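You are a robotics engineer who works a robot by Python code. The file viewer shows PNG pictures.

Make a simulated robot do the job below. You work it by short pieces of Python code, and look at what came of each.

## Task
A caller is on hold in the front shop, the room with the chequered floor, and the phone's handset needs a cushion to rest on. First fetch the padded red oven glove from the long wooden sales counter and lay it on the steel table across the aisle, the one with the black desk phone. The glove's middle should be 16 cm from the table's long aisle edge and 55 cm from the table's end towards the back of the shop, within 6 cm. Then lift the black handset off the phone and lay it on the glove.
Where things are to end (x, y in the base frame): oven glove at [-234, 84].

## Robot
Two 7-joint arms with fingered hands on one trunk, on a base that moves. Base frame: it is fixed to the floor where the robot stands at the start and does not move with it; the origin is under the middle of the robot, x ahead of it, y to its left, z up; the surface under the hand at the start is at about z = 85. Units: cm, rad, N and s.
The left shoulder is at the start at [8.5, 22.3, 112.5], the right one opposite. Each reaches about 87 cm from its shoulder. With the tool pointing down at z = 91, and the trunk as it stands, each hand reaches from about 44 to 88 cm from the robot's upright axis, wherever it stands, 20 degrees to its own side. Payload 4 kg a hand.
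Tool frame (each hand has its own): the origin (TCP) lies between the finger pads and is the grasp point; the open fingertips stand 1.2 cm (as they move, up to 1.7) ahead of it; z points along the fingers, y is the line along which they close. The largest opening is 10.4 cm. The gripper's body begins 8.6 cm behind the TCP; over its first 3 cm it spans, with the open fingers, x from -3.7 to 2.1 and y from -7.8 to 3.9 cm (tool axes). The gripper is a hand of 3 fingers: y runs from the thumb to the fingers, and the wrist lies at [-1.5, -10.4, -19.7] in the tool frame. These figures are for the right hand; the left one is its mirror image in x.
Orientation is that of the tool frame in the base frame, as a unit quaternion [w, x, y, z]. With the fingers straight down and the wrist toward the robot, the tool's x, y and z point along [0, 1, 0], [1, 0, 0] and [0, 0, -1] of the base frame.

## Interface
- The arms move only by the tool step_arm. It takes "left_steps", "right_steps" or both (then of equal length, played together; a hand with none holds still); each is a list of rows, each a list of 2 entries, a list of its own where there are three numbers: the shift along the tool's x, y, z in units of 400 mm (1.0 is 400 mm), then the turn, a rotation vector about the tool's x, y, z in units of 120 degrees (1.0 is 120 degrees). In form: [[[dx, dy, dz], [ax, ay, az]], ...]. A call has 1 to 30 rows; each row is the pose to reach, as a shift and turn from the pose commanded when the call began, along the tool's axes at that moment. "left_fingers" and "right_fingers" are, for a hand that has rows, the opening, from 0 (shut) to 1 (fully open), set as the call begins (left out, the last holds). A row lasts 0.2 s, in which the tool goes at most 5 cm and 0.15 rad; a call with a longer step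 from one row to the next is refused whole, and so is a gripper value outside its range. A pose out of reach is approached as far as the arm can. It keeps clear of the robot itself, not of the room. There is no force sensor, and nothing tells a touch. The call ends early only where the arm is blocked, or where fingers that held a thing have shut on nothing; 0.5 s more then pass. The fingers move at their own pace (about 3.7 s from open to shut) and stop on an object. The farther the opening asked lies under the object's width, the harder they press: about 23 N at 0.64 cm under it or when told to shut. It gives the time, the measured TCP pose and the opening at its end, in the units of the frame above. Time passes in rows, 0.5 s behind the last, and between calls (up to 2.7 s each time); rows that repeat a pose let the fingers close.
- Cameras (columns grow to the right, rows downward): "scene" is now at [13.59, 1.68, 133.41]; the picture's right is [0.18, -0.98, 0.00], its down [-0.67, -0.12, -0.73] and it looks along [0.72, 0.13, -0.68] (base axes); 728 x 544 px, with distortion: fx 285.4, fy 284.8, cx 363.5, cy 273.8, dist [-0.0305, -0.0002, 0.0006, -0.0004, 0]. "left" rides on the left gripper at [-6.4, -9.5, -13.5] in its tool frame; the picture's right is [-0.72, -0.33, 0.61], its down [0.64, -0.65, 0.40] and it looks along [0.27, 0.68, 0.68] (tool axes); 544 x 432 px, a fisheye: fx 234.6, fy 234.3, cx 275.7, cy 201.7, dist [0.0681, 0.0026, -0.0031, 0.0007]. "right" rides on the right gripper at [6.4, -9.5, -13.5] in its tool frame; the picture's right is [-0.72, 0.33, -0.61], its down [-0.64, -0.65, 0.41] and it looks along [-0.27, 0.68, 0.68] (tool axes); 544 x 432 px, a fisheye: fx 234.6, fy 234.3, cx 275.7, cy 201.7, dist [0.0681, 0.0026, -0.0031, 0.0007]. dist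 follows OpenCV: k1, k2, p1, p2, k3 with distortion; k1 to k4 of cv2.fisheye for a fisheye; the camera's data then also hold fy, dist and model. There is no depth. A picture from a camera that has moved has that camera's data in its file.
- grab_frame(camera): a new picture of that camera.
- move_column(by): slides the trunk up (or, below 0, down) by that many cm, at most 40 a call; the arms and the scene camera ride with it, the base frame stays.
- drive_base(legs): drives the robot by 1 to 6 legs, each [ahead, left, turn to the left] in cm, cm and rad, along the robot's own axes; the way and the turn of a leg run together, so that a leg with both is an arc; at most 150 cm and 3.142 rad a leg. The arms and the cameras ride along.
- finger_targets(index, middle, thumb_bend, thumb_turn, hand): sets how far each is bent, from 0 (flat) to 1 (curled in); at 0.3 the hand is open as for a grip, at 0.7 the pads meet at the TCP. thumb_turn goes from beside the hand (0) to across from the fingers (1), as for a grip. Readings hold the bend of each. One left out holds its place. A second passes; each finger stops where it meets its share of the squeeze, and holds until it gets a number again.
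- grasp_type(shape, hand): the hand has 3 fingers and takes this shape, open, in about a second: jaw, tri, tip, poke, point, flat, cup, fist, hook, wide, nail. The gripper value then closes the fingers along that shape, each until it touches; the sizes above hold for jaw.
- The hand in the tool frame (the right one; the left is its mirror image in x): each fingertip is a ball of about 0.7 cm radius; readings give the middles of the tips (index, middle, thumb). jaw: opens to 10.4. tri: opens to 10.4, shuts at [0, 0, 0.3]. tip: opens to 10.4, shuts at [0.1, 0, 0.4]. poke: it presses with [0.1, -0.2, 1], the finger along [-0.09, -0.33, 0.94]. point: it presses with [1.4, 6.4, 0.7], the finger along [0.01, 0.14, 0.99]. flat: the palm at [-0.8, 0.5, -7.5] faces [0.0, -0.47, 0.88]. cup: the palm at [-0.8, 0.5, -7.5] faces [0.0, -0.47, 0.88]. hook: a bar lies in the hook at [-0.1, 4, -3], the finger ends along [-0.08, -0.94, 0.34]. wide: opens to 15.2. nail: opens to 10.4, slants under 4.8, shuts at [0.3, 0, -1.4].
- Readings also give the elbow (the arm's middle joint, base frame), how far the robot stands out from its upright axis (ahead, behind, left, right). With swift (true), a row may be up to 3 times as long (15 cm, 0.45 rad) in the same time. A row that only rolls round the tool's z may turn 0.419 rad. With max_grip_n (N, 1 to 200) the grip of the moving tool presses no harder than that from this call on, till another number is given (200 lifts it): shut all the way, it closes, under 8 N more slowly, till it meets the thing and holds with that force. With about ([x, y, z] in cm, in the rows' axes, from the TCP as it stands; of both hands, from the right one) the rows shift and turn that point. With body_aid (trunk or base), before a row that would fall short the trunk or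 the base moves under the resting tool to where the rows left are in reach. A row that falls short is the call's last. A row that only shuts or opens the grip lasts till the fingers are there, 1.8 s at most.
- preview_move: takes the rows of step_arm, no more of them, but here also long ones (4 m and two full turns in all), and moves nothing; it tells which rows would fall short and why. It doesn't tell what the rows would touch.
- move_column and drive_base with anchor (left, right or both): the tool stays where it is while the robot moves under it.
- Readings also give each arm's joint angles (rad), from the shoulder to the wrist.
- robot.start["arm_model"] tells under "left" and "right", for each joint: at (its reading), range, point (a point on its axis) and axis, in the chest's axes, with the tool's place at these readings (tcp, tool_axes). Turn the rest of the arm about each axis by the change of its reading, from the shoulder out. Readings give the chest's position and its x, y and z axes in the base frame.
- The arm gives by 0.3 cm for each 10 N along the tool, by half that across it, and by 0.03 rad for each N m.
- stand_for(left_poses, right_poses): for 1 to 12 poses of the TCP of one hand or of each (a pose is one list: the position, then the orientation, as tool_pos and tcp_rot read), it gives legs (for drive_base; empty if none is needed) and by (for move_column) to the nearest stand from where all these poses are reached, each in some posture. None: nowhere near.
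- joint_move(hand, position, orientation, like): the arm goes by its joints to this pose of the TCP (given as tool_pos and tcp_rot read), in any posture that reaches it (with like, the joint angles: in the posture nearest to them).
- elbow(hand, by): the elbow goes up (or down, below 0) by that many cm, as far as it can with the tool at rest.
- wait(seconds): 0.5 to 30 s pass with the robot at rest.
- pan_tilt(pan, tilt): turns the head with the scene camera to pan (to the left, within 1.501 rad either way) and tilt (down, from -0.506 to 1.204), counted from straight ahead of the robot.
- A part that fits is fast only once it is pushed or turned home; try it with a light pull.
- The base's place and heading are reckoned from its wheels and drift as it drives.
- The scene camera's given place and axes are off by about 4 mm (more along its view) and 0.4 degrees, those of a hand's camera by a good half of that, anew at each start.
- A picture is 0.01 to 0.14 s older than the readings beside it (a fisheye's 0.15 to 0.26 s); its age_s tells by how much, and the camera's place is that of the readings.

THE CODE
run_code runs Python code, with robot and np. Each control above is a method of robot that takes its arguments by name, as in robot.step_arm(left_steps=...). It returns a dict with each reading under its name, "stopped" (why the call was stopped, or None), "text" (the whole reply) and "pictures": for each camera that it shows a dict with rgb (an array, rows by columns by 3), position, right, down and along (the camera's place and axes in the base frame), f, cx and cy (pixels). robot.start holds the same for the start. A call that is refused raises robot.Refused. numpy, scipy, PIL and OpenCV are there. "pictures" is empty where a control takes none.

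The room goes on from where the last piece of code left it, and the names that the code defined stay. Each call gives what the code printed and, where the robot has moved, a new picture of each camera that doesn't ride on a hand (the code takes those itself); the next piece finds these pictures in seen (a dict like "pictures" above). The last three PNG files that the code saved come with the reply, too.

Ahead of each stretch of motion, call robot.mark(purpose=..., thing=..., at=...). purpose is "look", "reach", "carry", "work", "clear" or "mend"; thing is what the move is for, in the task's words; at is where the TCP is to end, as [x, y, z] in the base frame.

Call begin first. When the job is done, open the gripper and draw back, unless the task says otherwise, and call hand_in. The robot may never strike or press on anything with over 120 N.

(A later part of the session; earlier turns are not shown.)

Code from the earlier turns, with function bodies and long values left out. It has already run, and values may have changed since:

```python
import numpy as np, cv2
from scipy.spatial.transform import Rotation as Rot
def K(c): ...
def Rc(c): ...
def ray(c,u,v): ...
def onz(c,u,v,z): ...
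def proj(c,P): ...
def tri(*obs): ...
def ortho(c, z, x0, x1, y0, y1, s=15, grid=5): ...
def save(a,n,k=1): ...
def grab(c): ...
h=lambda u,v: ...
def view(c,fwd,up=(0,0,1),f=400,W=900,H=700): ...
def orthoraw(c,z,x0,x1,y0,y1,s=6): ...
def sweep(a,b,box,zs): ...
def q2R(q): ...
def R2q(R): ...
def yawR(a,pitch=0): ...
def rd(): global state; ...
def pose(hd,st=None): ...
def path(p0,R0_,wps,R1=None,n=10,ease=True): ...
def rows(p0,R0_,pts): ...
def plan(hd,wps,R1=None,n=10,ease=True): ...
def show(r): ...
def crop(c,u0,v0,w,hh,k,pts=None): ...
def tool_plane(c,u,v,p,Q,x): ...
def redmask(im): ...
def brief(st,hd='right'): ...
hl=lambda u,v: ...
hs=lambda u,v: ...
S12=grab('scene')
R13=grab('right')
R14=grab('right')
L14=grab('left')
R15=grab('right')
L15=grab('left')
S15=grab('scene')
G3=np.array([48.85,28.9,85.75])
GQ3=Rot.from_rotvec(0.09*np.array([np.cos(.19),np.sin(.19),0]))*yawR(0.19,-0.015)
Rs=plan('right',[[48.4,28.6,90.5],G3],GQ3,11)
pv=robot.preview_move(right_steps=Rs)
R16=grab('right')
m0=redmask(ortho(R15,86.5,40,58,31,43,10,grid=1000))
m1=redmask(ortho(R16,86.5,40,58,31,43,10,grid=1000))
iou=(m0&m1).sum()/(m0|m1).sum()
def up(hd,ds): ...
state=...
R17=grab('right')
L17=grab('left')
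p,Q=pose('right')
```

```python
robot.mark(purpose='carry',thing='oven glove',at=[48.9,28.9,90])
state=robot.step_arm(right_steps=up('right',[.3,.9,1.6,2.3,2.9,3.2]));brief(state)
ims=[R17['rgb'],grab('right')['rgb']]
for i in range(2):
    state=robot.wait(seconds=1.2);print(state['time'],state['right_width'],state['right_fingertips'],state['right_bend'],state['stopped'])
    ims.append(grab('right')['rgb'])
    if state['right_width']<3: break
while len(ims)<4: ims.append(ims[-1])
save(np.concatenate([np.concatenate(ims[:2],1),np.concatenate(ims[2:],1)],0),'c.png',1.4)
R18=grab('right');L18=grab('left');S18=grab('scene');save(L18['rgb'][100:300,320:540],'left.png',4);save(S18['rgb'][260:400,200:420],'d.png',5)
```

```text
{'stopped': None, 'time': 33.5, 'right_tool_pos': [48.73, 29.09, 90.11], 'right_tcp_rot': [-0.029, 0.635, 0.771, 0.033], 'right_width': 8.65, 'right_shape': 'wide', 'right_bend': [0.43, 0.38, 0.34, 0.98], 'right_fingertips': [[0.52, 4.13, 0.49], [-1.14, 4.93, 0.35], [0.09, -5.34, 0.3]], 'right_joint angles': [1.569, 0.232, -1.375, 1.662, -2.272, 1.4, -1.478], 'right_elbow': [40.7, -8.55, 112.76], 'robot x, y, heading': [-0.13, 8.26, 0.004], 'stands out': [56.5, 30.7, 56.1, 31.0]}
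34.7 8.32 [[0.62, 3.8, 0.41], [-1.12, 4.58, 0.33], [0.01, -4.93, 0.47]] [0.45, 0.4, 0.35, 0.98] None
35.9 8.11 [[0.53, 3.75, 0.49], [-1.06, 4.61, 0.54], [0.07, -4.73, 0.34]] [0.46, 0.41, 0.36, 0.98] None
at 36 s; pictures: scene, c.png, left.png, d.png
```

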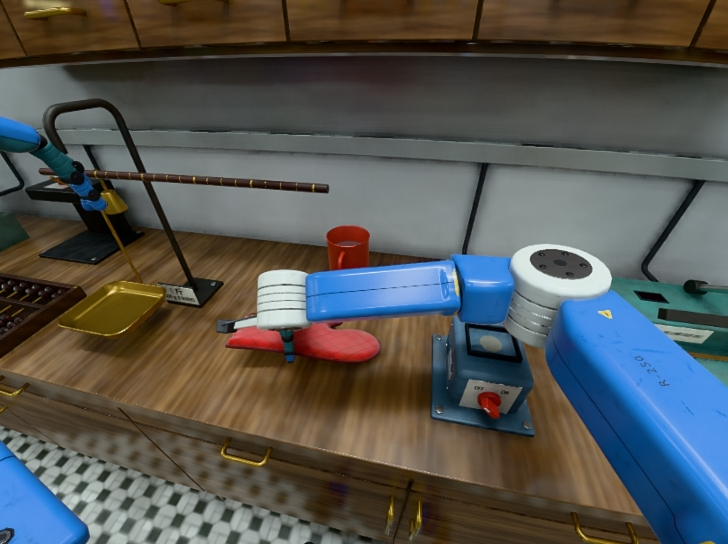

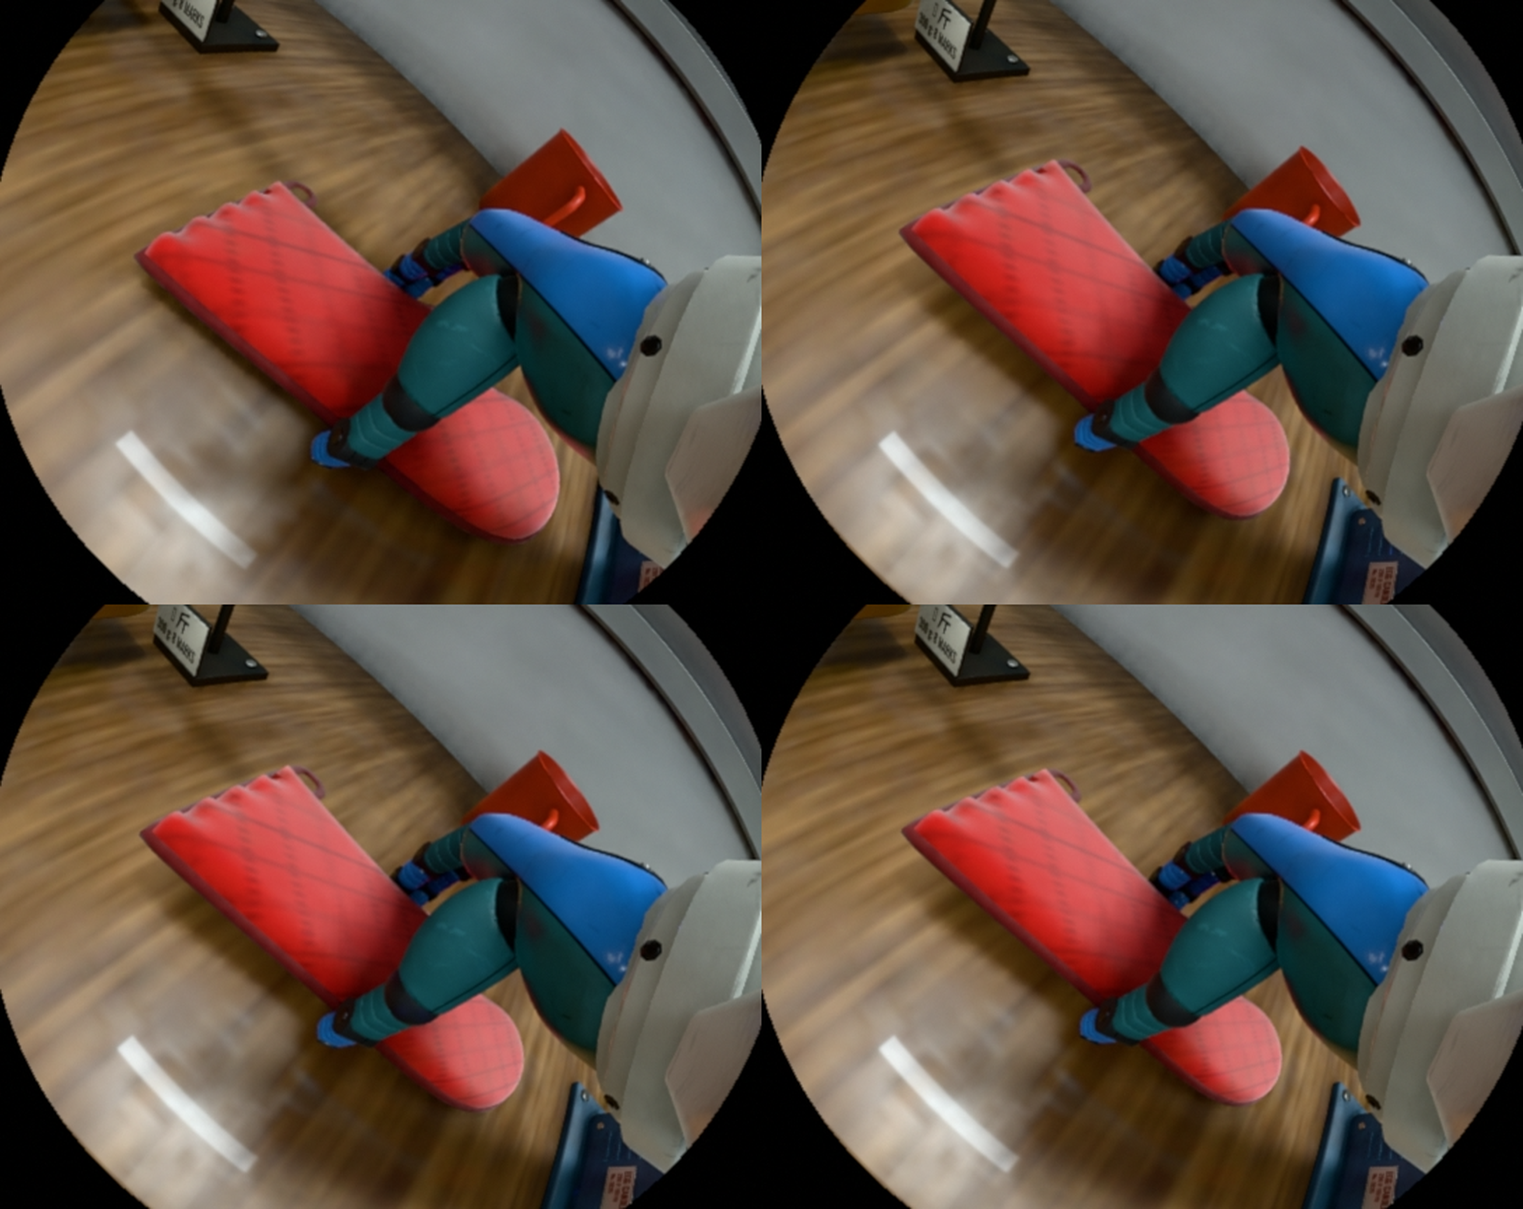

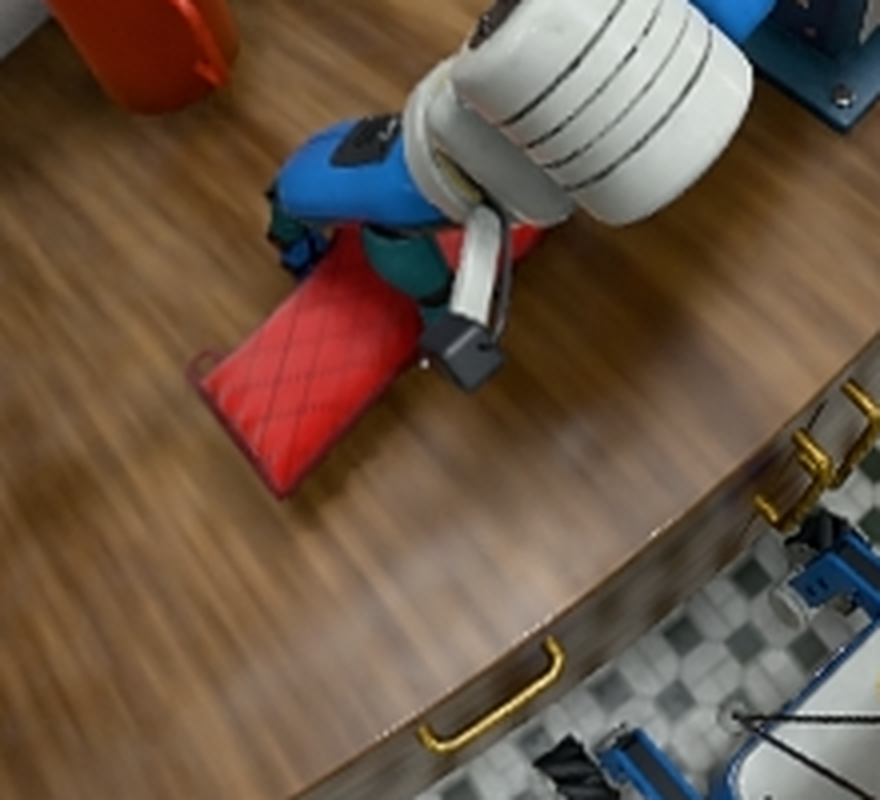

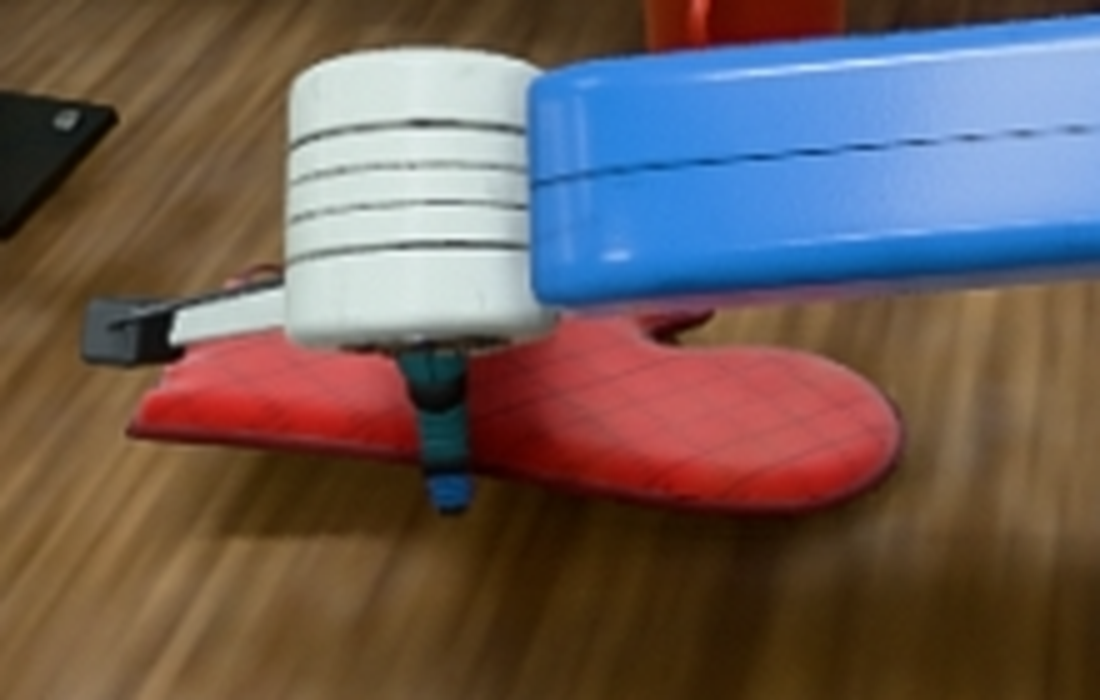

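```python
robot.mark(purpose='carry',thing='oven glove',at=[46.5,27,96])
Rs=plan('right',[[47.8,28.2,93],[46.5,27,96]],None,7)
state=robot.step_arm(right_steps=Rs);brief(state)
ims=[R18['rgb'],grab('right')['rgb']]
for i in range(2):
    state=robot.wait(seconds=1.5);print(state['time'],state['right_width'],state['right_fingertips'],state['right_bend'],state['stopped'])
    ims.append(grab('right')['rgb'])
    if state['right_width']<3: break
while len(ims)<4: ims.append(ims[-1])
save(np.concatenate([np.concatenate(ims[:2],1),np.concatenate(ims[2:],1)],0),'c.png',1.4)
R19=grab('right');L19=grab('left');S19=grab('scene');save(S19['rgb'][240:400,200:440],'d.png',5)
save(np.stack([ims[1][...,0],ims[3][...,0],ims[3][...,0]],2)[90:390,80:400],'e.png',3)
```

```text
{'stopped': None, 'time': 37.5, 'right_tool_pos': [46.6, 26.89, 95.97], 'right_tcp_rot': [-0.029, 0.635, 0.771, 0.033], 'right_width': 7.79, 'right_shape': 'wide', 'right_bend': [0.47, 0.41, 0.37, 0.99], 'right_fingertips': [[0.61, 3.73, 0.49], [-1.07, 4.43, 0.41], [0.01, -4.73, 0.4]], 'right_joint angles': [1.628, 0.319, -1.276, 1.806, -2.18, 1.511, -1.47], 'right_elbow': [40.84, -10.29, 115.91], 'robot x, y, heading': [-0.12, 8.26, 0.004], 'stands out': [54.0, 30.7, 56.1, 31.1]}
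39.0 7.73 [[0.61, 3.73, 0.49], [-1.07, 4.43, 0.41], [0.01, -4.73, 0.4]] [0.47, 0.41, 0.37, 0.99] None
40.5 7.74 [[0.61, 3.73, 0.49], [-1.07, 4.43, 0.41], [-0.02, -4.73, 0.42]] [0.47, 0.41, 0.37, 0.99] None
at 41 s; pictures: scene, c.png, d.png, e.png
```

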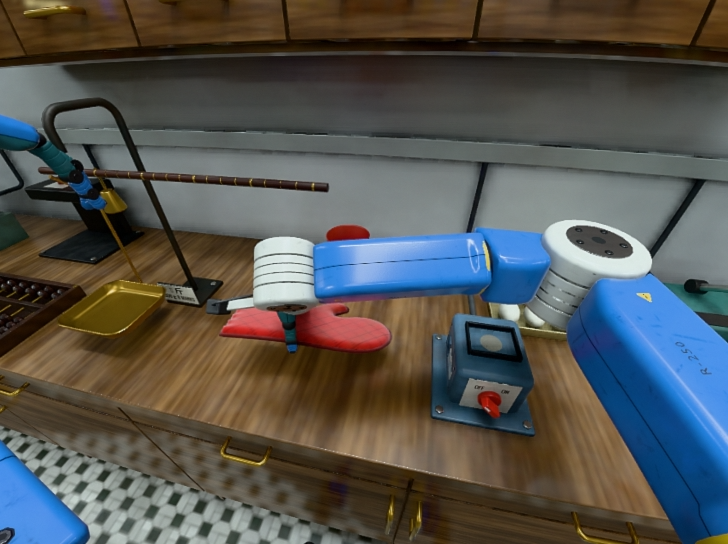

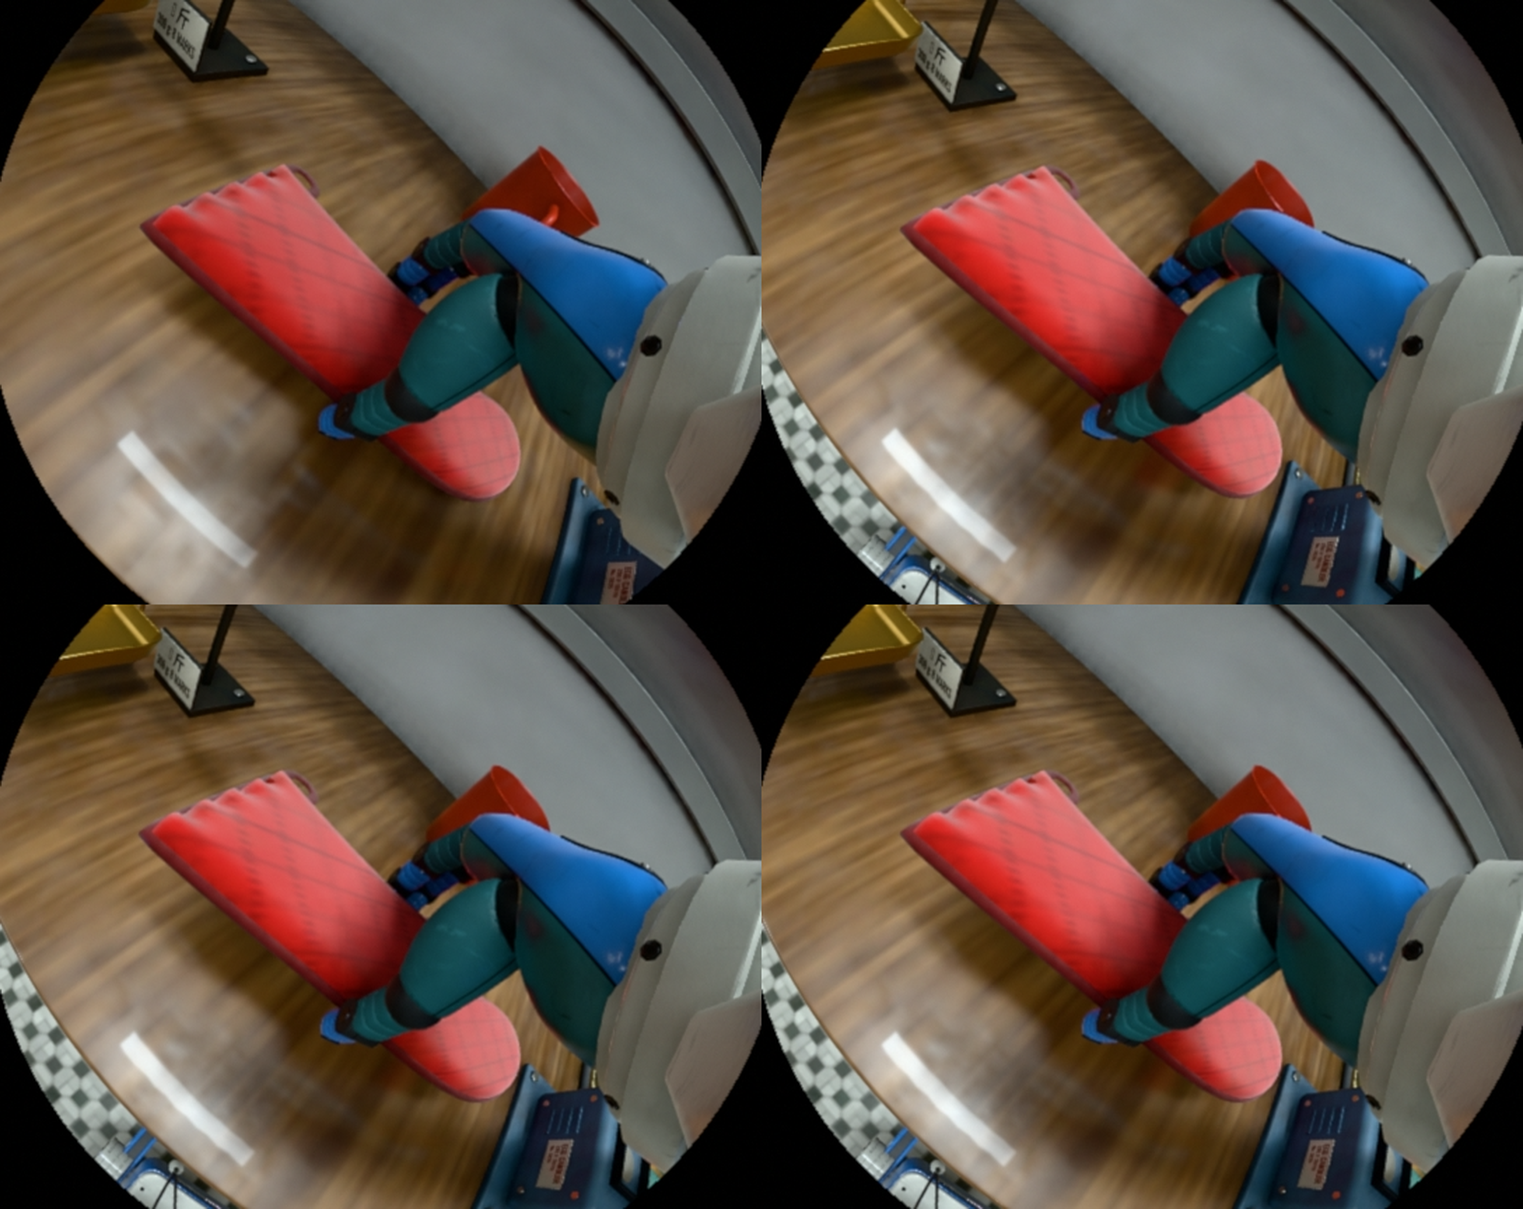

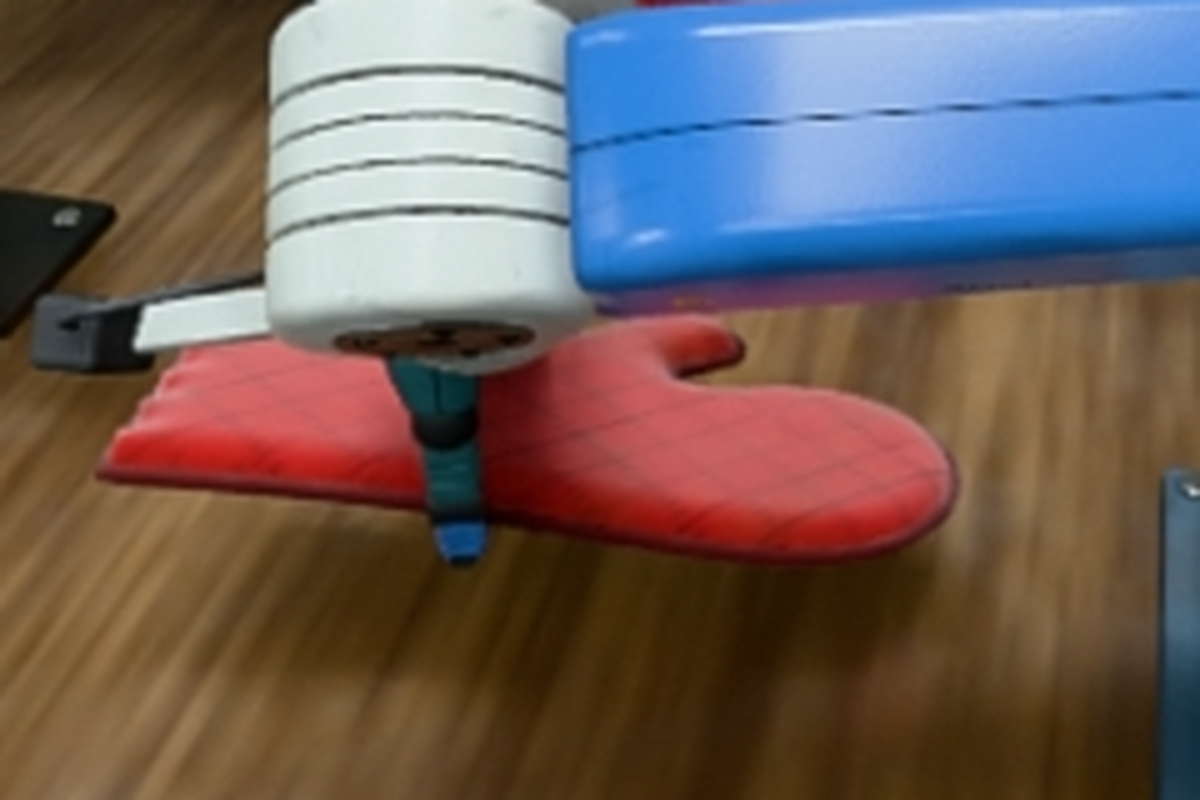

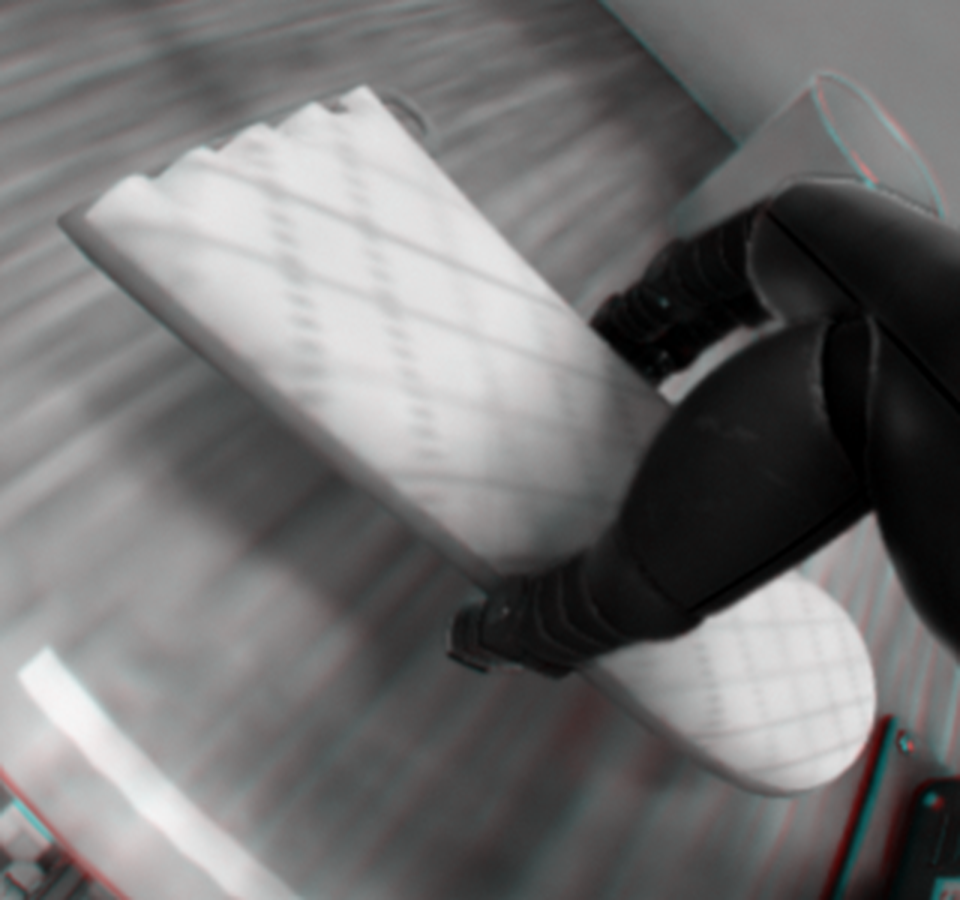

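```python
robot.mark(purpose='carry',thing='oven glove',at=[-234,84,96])
state=robot.drive_base(legs=[[-42,0,0],[0,0,2.3]]);brief(state)
S20=grab('scene');R20=grab('right');L20=grab('left')
save(S20['rgb'],'s.png',2);save(np.concatenate([L20['rgb'],R20['rgb']],1),'c.png',1.5)
```

```text
{'stopped': None, 'time': 48.4, 'right_tool_pos': [-86.95, 30.1, 96.01], 'right_tcp_rot': [-0.043, -0.448, 0.893, -0.013], 'right_width': 7.71, 'right_shape': 'wide', 'right_bend': [0.47, 0.41, 0.37, 0.99], 'right_fingertips': [[0.61, 3.73, 0.49], [-1.07, 4.43, 0.41], [-0.02, -4.73, 0.42]], 'right_joint angles': [1.628, 0.319, -1.276, 1.805, -2.178, 1.511, -1.471], 'right_elbow': [-55.34, 51.34, 115.94], 'robot x, y, heading': [-41.58, 7.85, 2.307], 'stands out': [54.1, 33.5, 56.2, 31.1]}
at 48 s; pictures: scene, s.png, c.png
```

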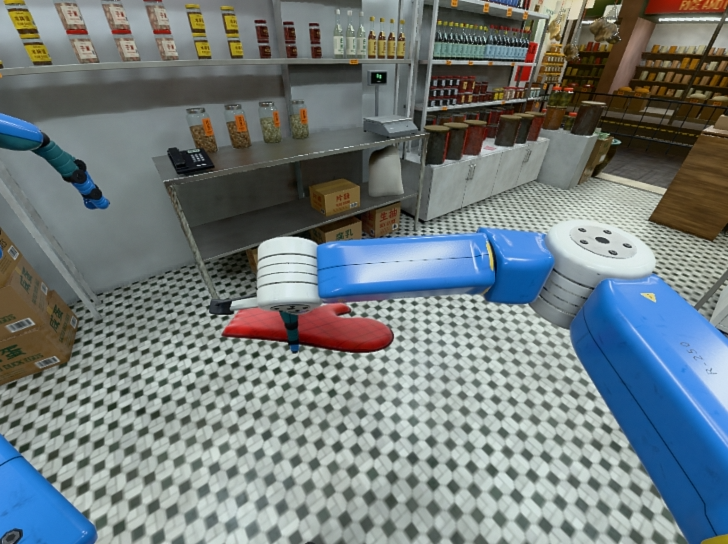

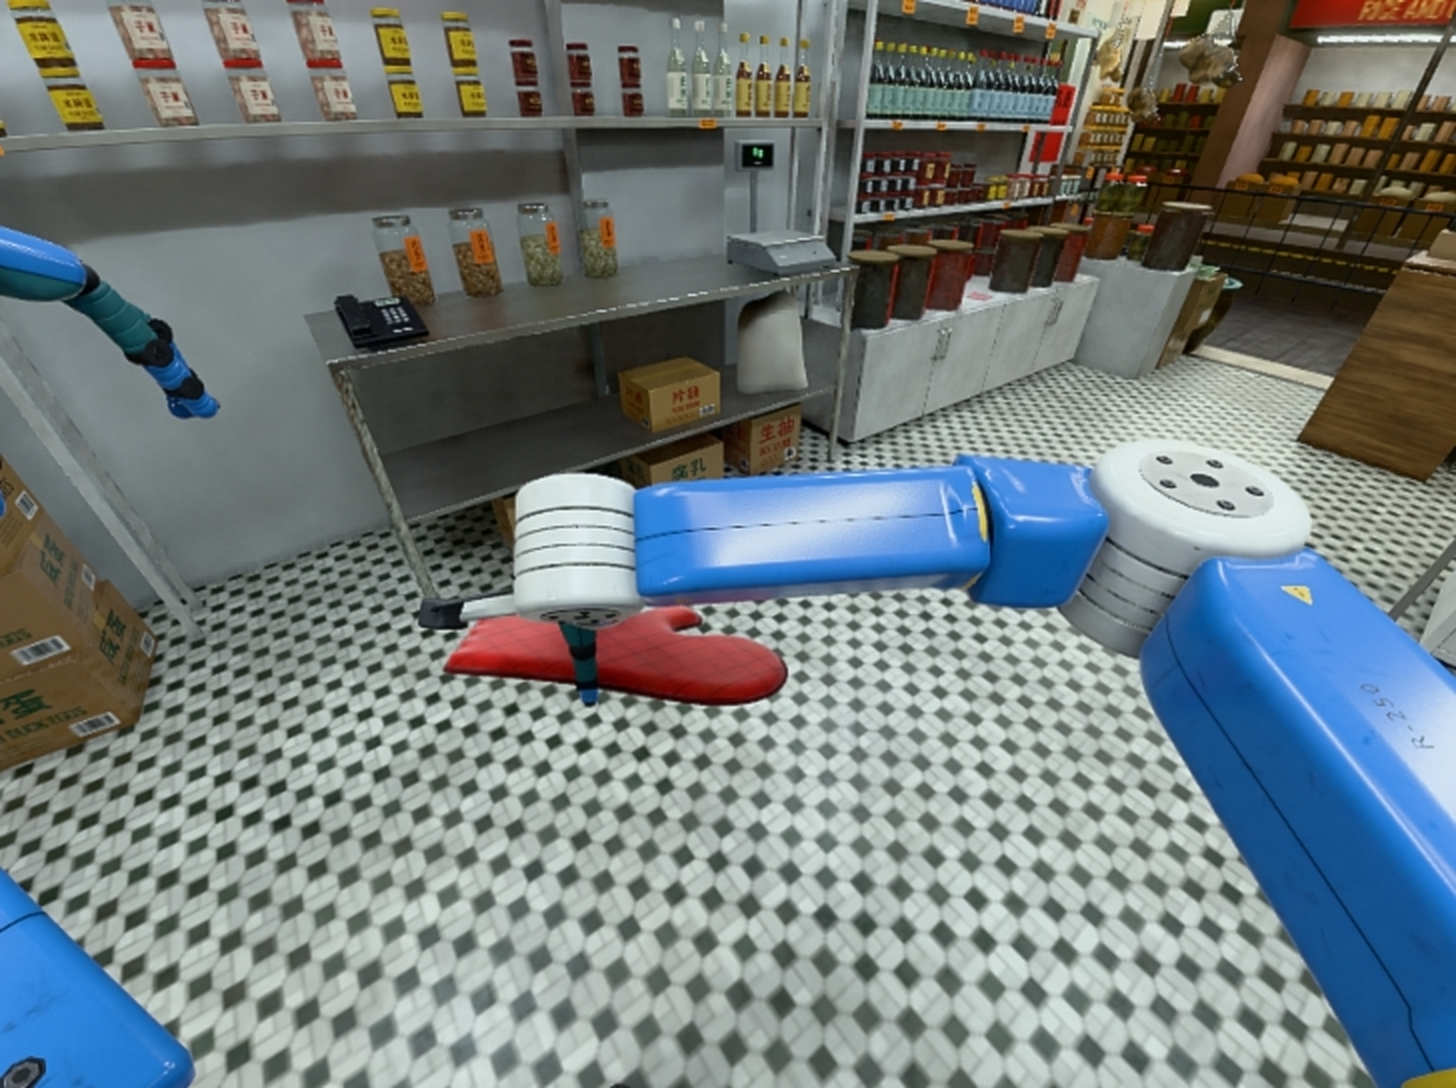

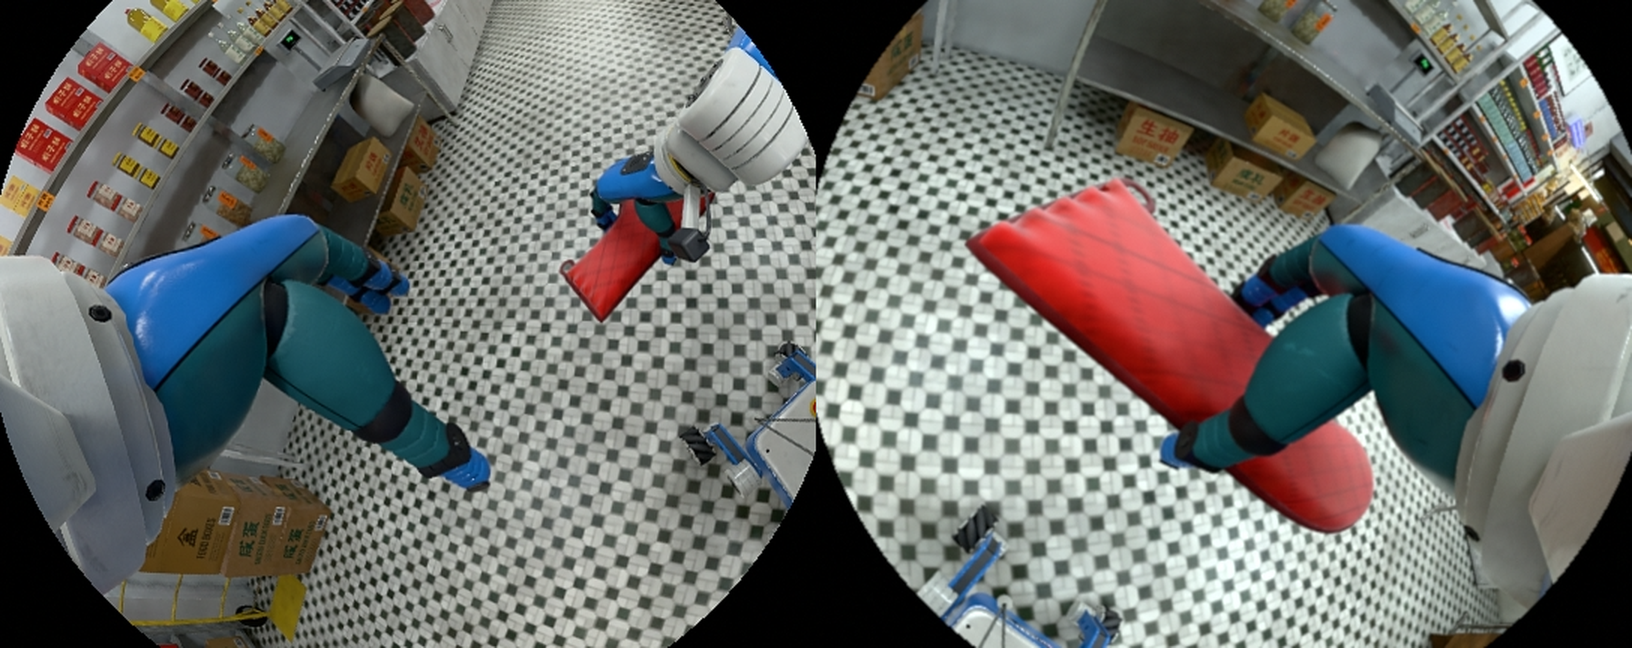

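```python
f1=onz(R20,(1050-816)/1.5,148/1.5,0);f2=onz(S20,*h(832,460),0);print('feet',f1,f2)
for z in (80,85,88,90): print(z,onz(S20,*h(328,362),z).round(1),onz(S20,*h(857,266),z).round(1),onz(S20,*h(303,316),z).round(1),'phone',onz(S20,*h(356,349),z).round(1),onz(S20,*h(430,337),z).round(1),'jar',onz(S20,*h(415,305),z).round(1))
print('boxes',onz(S20,*h(140,722),0),onz(S20,*h(157,650),0),'post',onz(S20,*h(197,640),0))
print('far top corner',tri((S20,*h(857,266)),(S12,*h(32,357))))
save(crop(S20,140,80,200,120,7),'c.png')
```

```text
feet [-2.22868680e+02  2.92437796e+01 -1.42108547e-14] [-212.63911259  212.33225745    0.        ]
80 [-245.8   28.6   80. ] [-237.7  243.5   80. ] [-306.2   30.2   80. ] phone [-253.    37.3   80. ] [-250.2   57.9   80. ] jar [-294.1   65.1   80. ]
85 [-227.9   27.5   85. ] [-220.6  222.6   85. ] [-282.8   29.    85. ] phone [-234.5   35.4   85. ] [-232.    54.2   85. ] jar [-271.8   60.7   85. ]
88 [-217.2   26.9   88. ] [-210.3  210.1   88. ] [-268.8   28.3   88. ] phone [-223.4   34.3   88. ] [-221.    51.9   88. ] jar [-258.5   58.    88. ]
90 [-210.1   26.5   90. ] [-203.5  201.8   90. ] [-259.4   27.9   90. ] phone [-216.    33.6   90. ] [-213.7   50.4   90. ] jar [-249.6   56.3   90. ]
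boxes [-230.09081184  -53.15273889    0.        ] [-261.94626413  -49.17009976    0.        ] post [-259.08109675  -38.33531189    0.        ]
far top corner (array([-230.99,  235.31,   81.88]), [0.07, 0.07])
at 48 s; pictures: c.png
```

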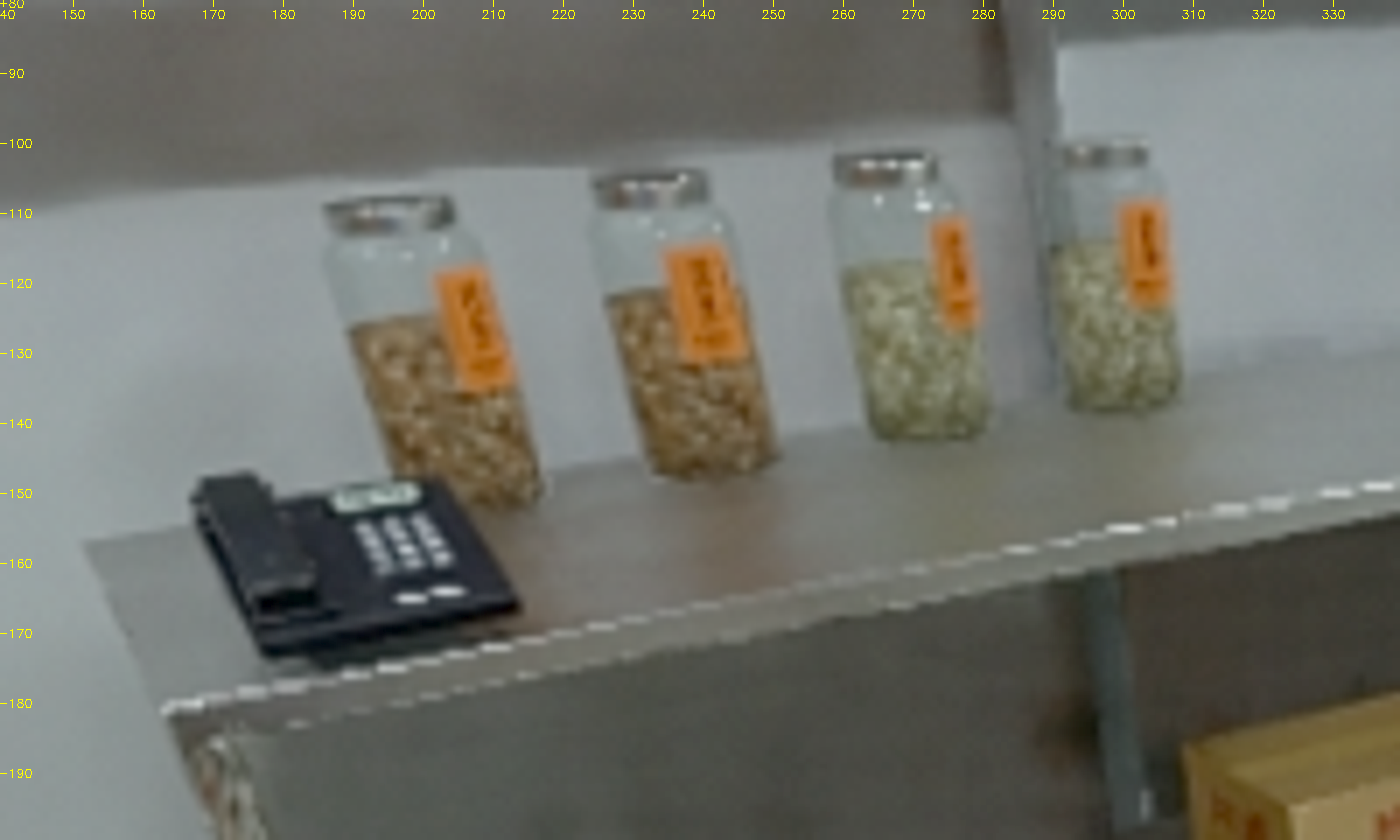

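```python
p,Q=pose('right')
def intool(P): return Q.inv().apply(np.array(P)-p).round(2)
hc=lambda u,v:((u+.5)/1.5-.5,(v+.5)/1.5-.5)
for n,o in dict(cuffnear=[(R20,*hc(965-816,243)),(L20,*hc(602,323)),(S20,*h(443,671))],
   loop=[(R20,*hc(1138-816,197)),(L20,*hc(567,268))]).items():
    P,e=tri(*o);print(n,P,e,intool(P))
# epipolar match for the mitt's rim
for uv in [(787,675),(770,698),(725,706),(650,698),(520,680)]:
    print(uv,[ (z,proj(R20,onz(S20,*h(*uv),z))[0].round()) for z in (92,94,96,98)])
pts=[onz(S20,*h(*uv),z) for uv in [(787,675),(770,698),(725,706),(650,698),(520,680)] for z in (92,93,94,95,96,97,98)]
save(crop(R20,80,100,330,290,4,np.array(pts)),'c.png')
def base(st=None):
    x,y,a=(st or state)['robot x, y, heading'];return np.array([x,y,0]),a
def b2w(v):
    o,a=base();return o+Rot.from_euler('z',a).apply(v)
_,a=base()
Rs=plan('right',[b2w([50,0,98]),b2w([52,-20,98])],Q,14)
print(robot.preview_move(right_steps=Rs)['text'])
```

```text
cuffnear [-90.56  18.7   98.59] [0.07, 0.28, 0.22] [11.48 -3.89 -1.63]
loop [-95.32  26.03  98.16] [0.13, 0.13] [ 8.42  4.3  -1.34]
(787, 675) [(92, array([367., 338.])), (94, array([378., 350.])), (96, array([391., 363.])), (98, array([406., 378.]))]
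(770, 698) [(92, array([354., 355.])), (94, array([365., 368.])), (96, array([378., 383.])), (98, array([394., 401.]))]
(725, 706) [(92, array([326., 350.])), (94, array([338., 365.])), (96, array([352., 382.])), (98, array([369., 402.]))]
(650, 698) [(92, array([276., 310.])), (94, array([287., 326.])), (96, array([300., 346.])), (98, array([316., 370.]))]
(520, 680) [(92, array([172., 208.])), (94, array([173., 218.])), (96, array([175., 231.])), (98, array([179., 250.]))]
every row is in reach
right fingertips at the last pose, as now bent (base frame): [[-65.0, 61.6, 97.5], [-64.6, 63.4, 97.5], [-58.0, 57.2, 97.4]]
at 48 s; pictures: scene, c.png
```

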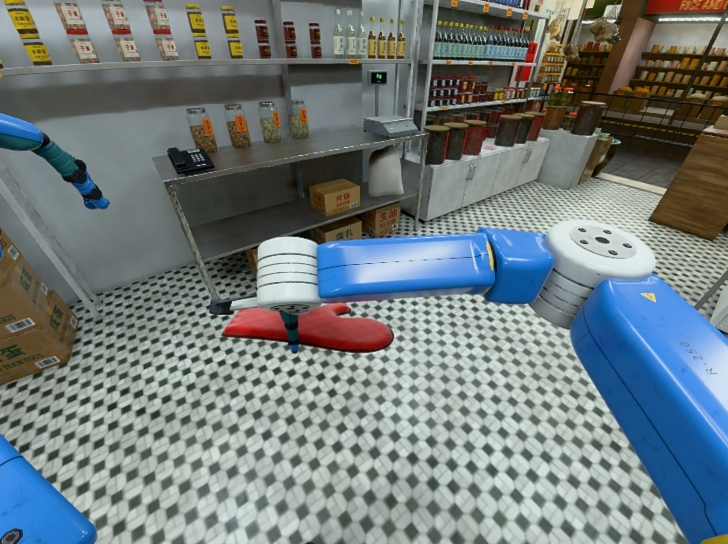

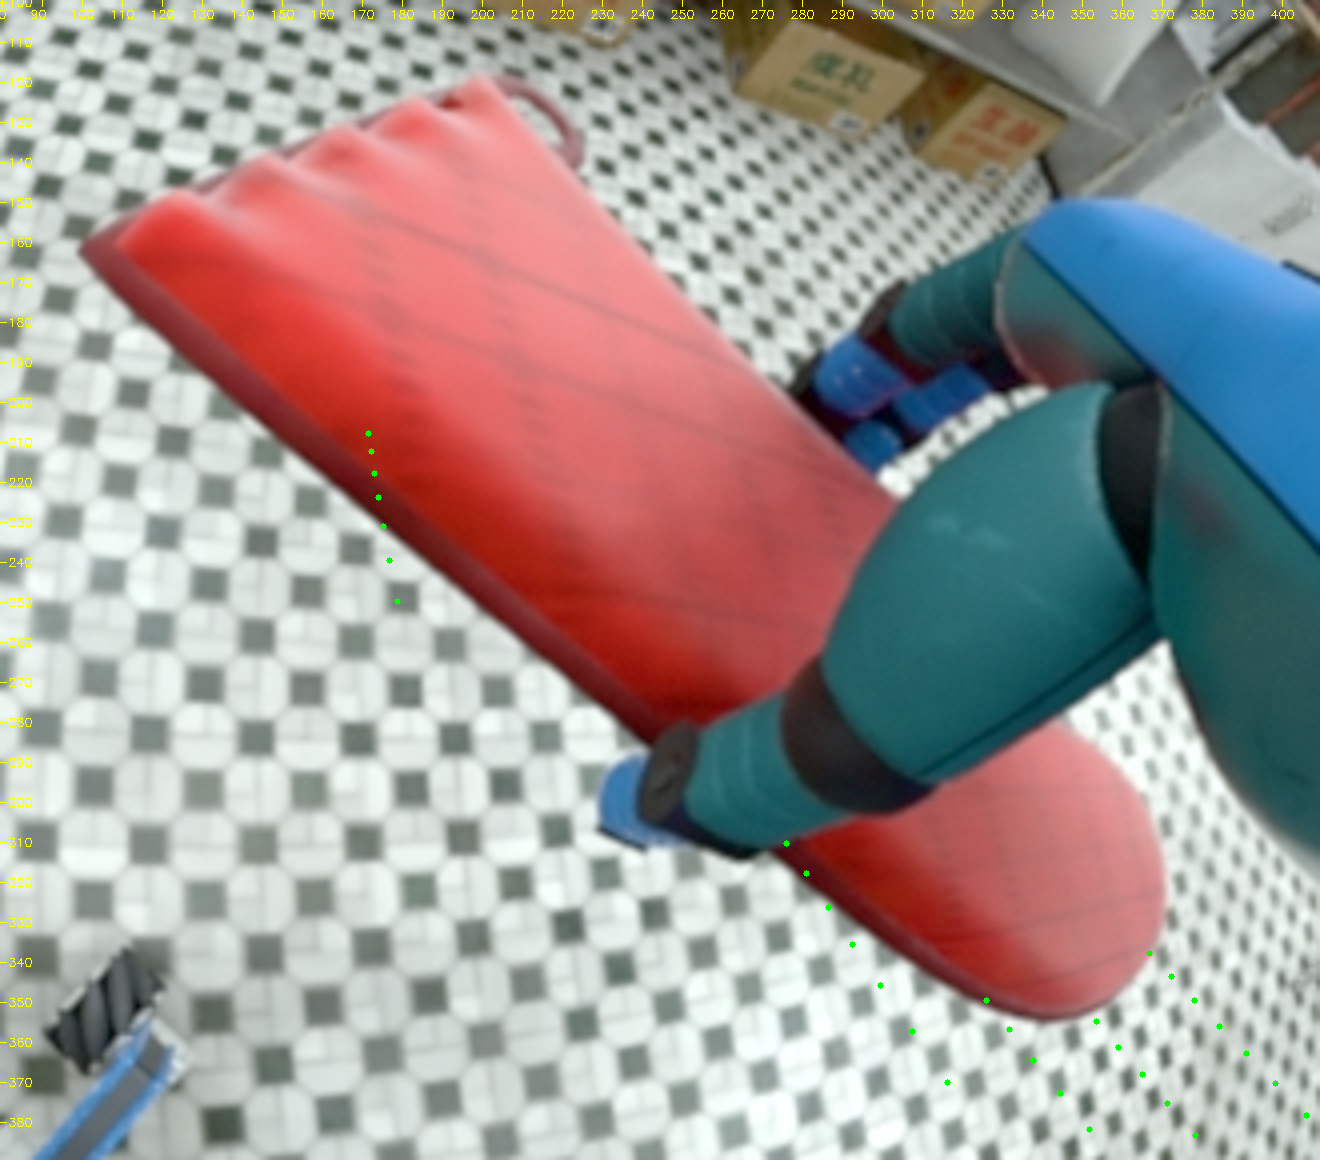

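```python
def ori(yaw,pitch=0,roll=0): return Rot.from_rotvec(roll*np.array([np.cos(yaw),np.sin(yaw),0]))*yawR(yaw,pitch)
_,a=base()
Rs=plan('right',[b2w([49,0,97.5]),b2w([51,-21,97])],ori(a+0.15,0,-0.04),16)
state=robot.step_arm(right_steps=Rs);brief(state)
def leg_to(x,y,th):
    o,a=base();d=np.array([x,y])-o[:2];t=(th-a+np.pi)%(2*np.pi)-np.pi
    Ln=np.linalg.norm(d)*((t/2)/np.sin(t/2) if abs(t)>1e-4 else 1);ph=np.arctan2(d[1],d[0])-a-t/2
    return [float(Ln*np.cos(ph)),float(Ln*np.sin(ph)),float(t)]
if state['right_width']>6 and not state['stopped']:
    lg=leg_to(-177,58,3.105);print(lg)
    state=robot.drive_base(legs=[lg]);brief(state)
S21=grab('scene');R21=grab('right');L21=grab('left')
save(S21['rgb'],'s.png',2);save(np.concatenate([L21['rgb'],R21['rgb']],1),'c.png',1.5)
```

```text
{'stopped': None, 'time': 52.6, 'right_tool_pos': [-60.23, 59.85, 96.96], 'right_tcp_rot': [0.018, -0.43, 0.903, 0.009], 'right_width': 7.71, 'right_shape': 'wide', 'right_bend': [0.47, 0.41, 0.37, 0.99], 'right_fingertips': [[0.61, 3.73, 0.49], [-1.07, 4.43, 0.41], [-0.02, -4.73, 0.42]], 'right_joint angles': [1.302, 1.504, -1.175, 2.306, -1.991, 1.155, -2.061], 'right_elbow': [-19.85, 58.92, 119.1], 'robot x, y, heading': [-41.58, 7.86, 2.306], 'stands out': [57.9, 33.6, 55.9, 57.5]}
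[147.82601973023634, 12.072783482772648, 0.7989999999999999]
{'stopped': None, 'time': 60.1, 'right_tool_pos': [-226.55, 79.61, 96.96], 'right_tcp_rot': [-0.014, 0.748, -0.664, -0.016], 'right_width': 7.7, 'right_shape': 'wide', 'right_bend': [0.47, 0.41, 0.37, 0.99], 'right_fingertips': [[0.61, 3.73, 0.49], [-1.07, 4.43, 0.41], [-0.02, -4.73, 0.42]], 'right_joint angles': [1.302, 1.506, -1.175, 2.307, -1.991, 1.157, -2.061], 'right_elbow': [-197.86, 107.89, 119.33], 'robot x, y, heading': [-176.92, 56.97, 3.11], 'stands out': [57.9, 33.7, 55.9, 57.5]}
at 60 s; pictures: scene, s.png, c.png
```

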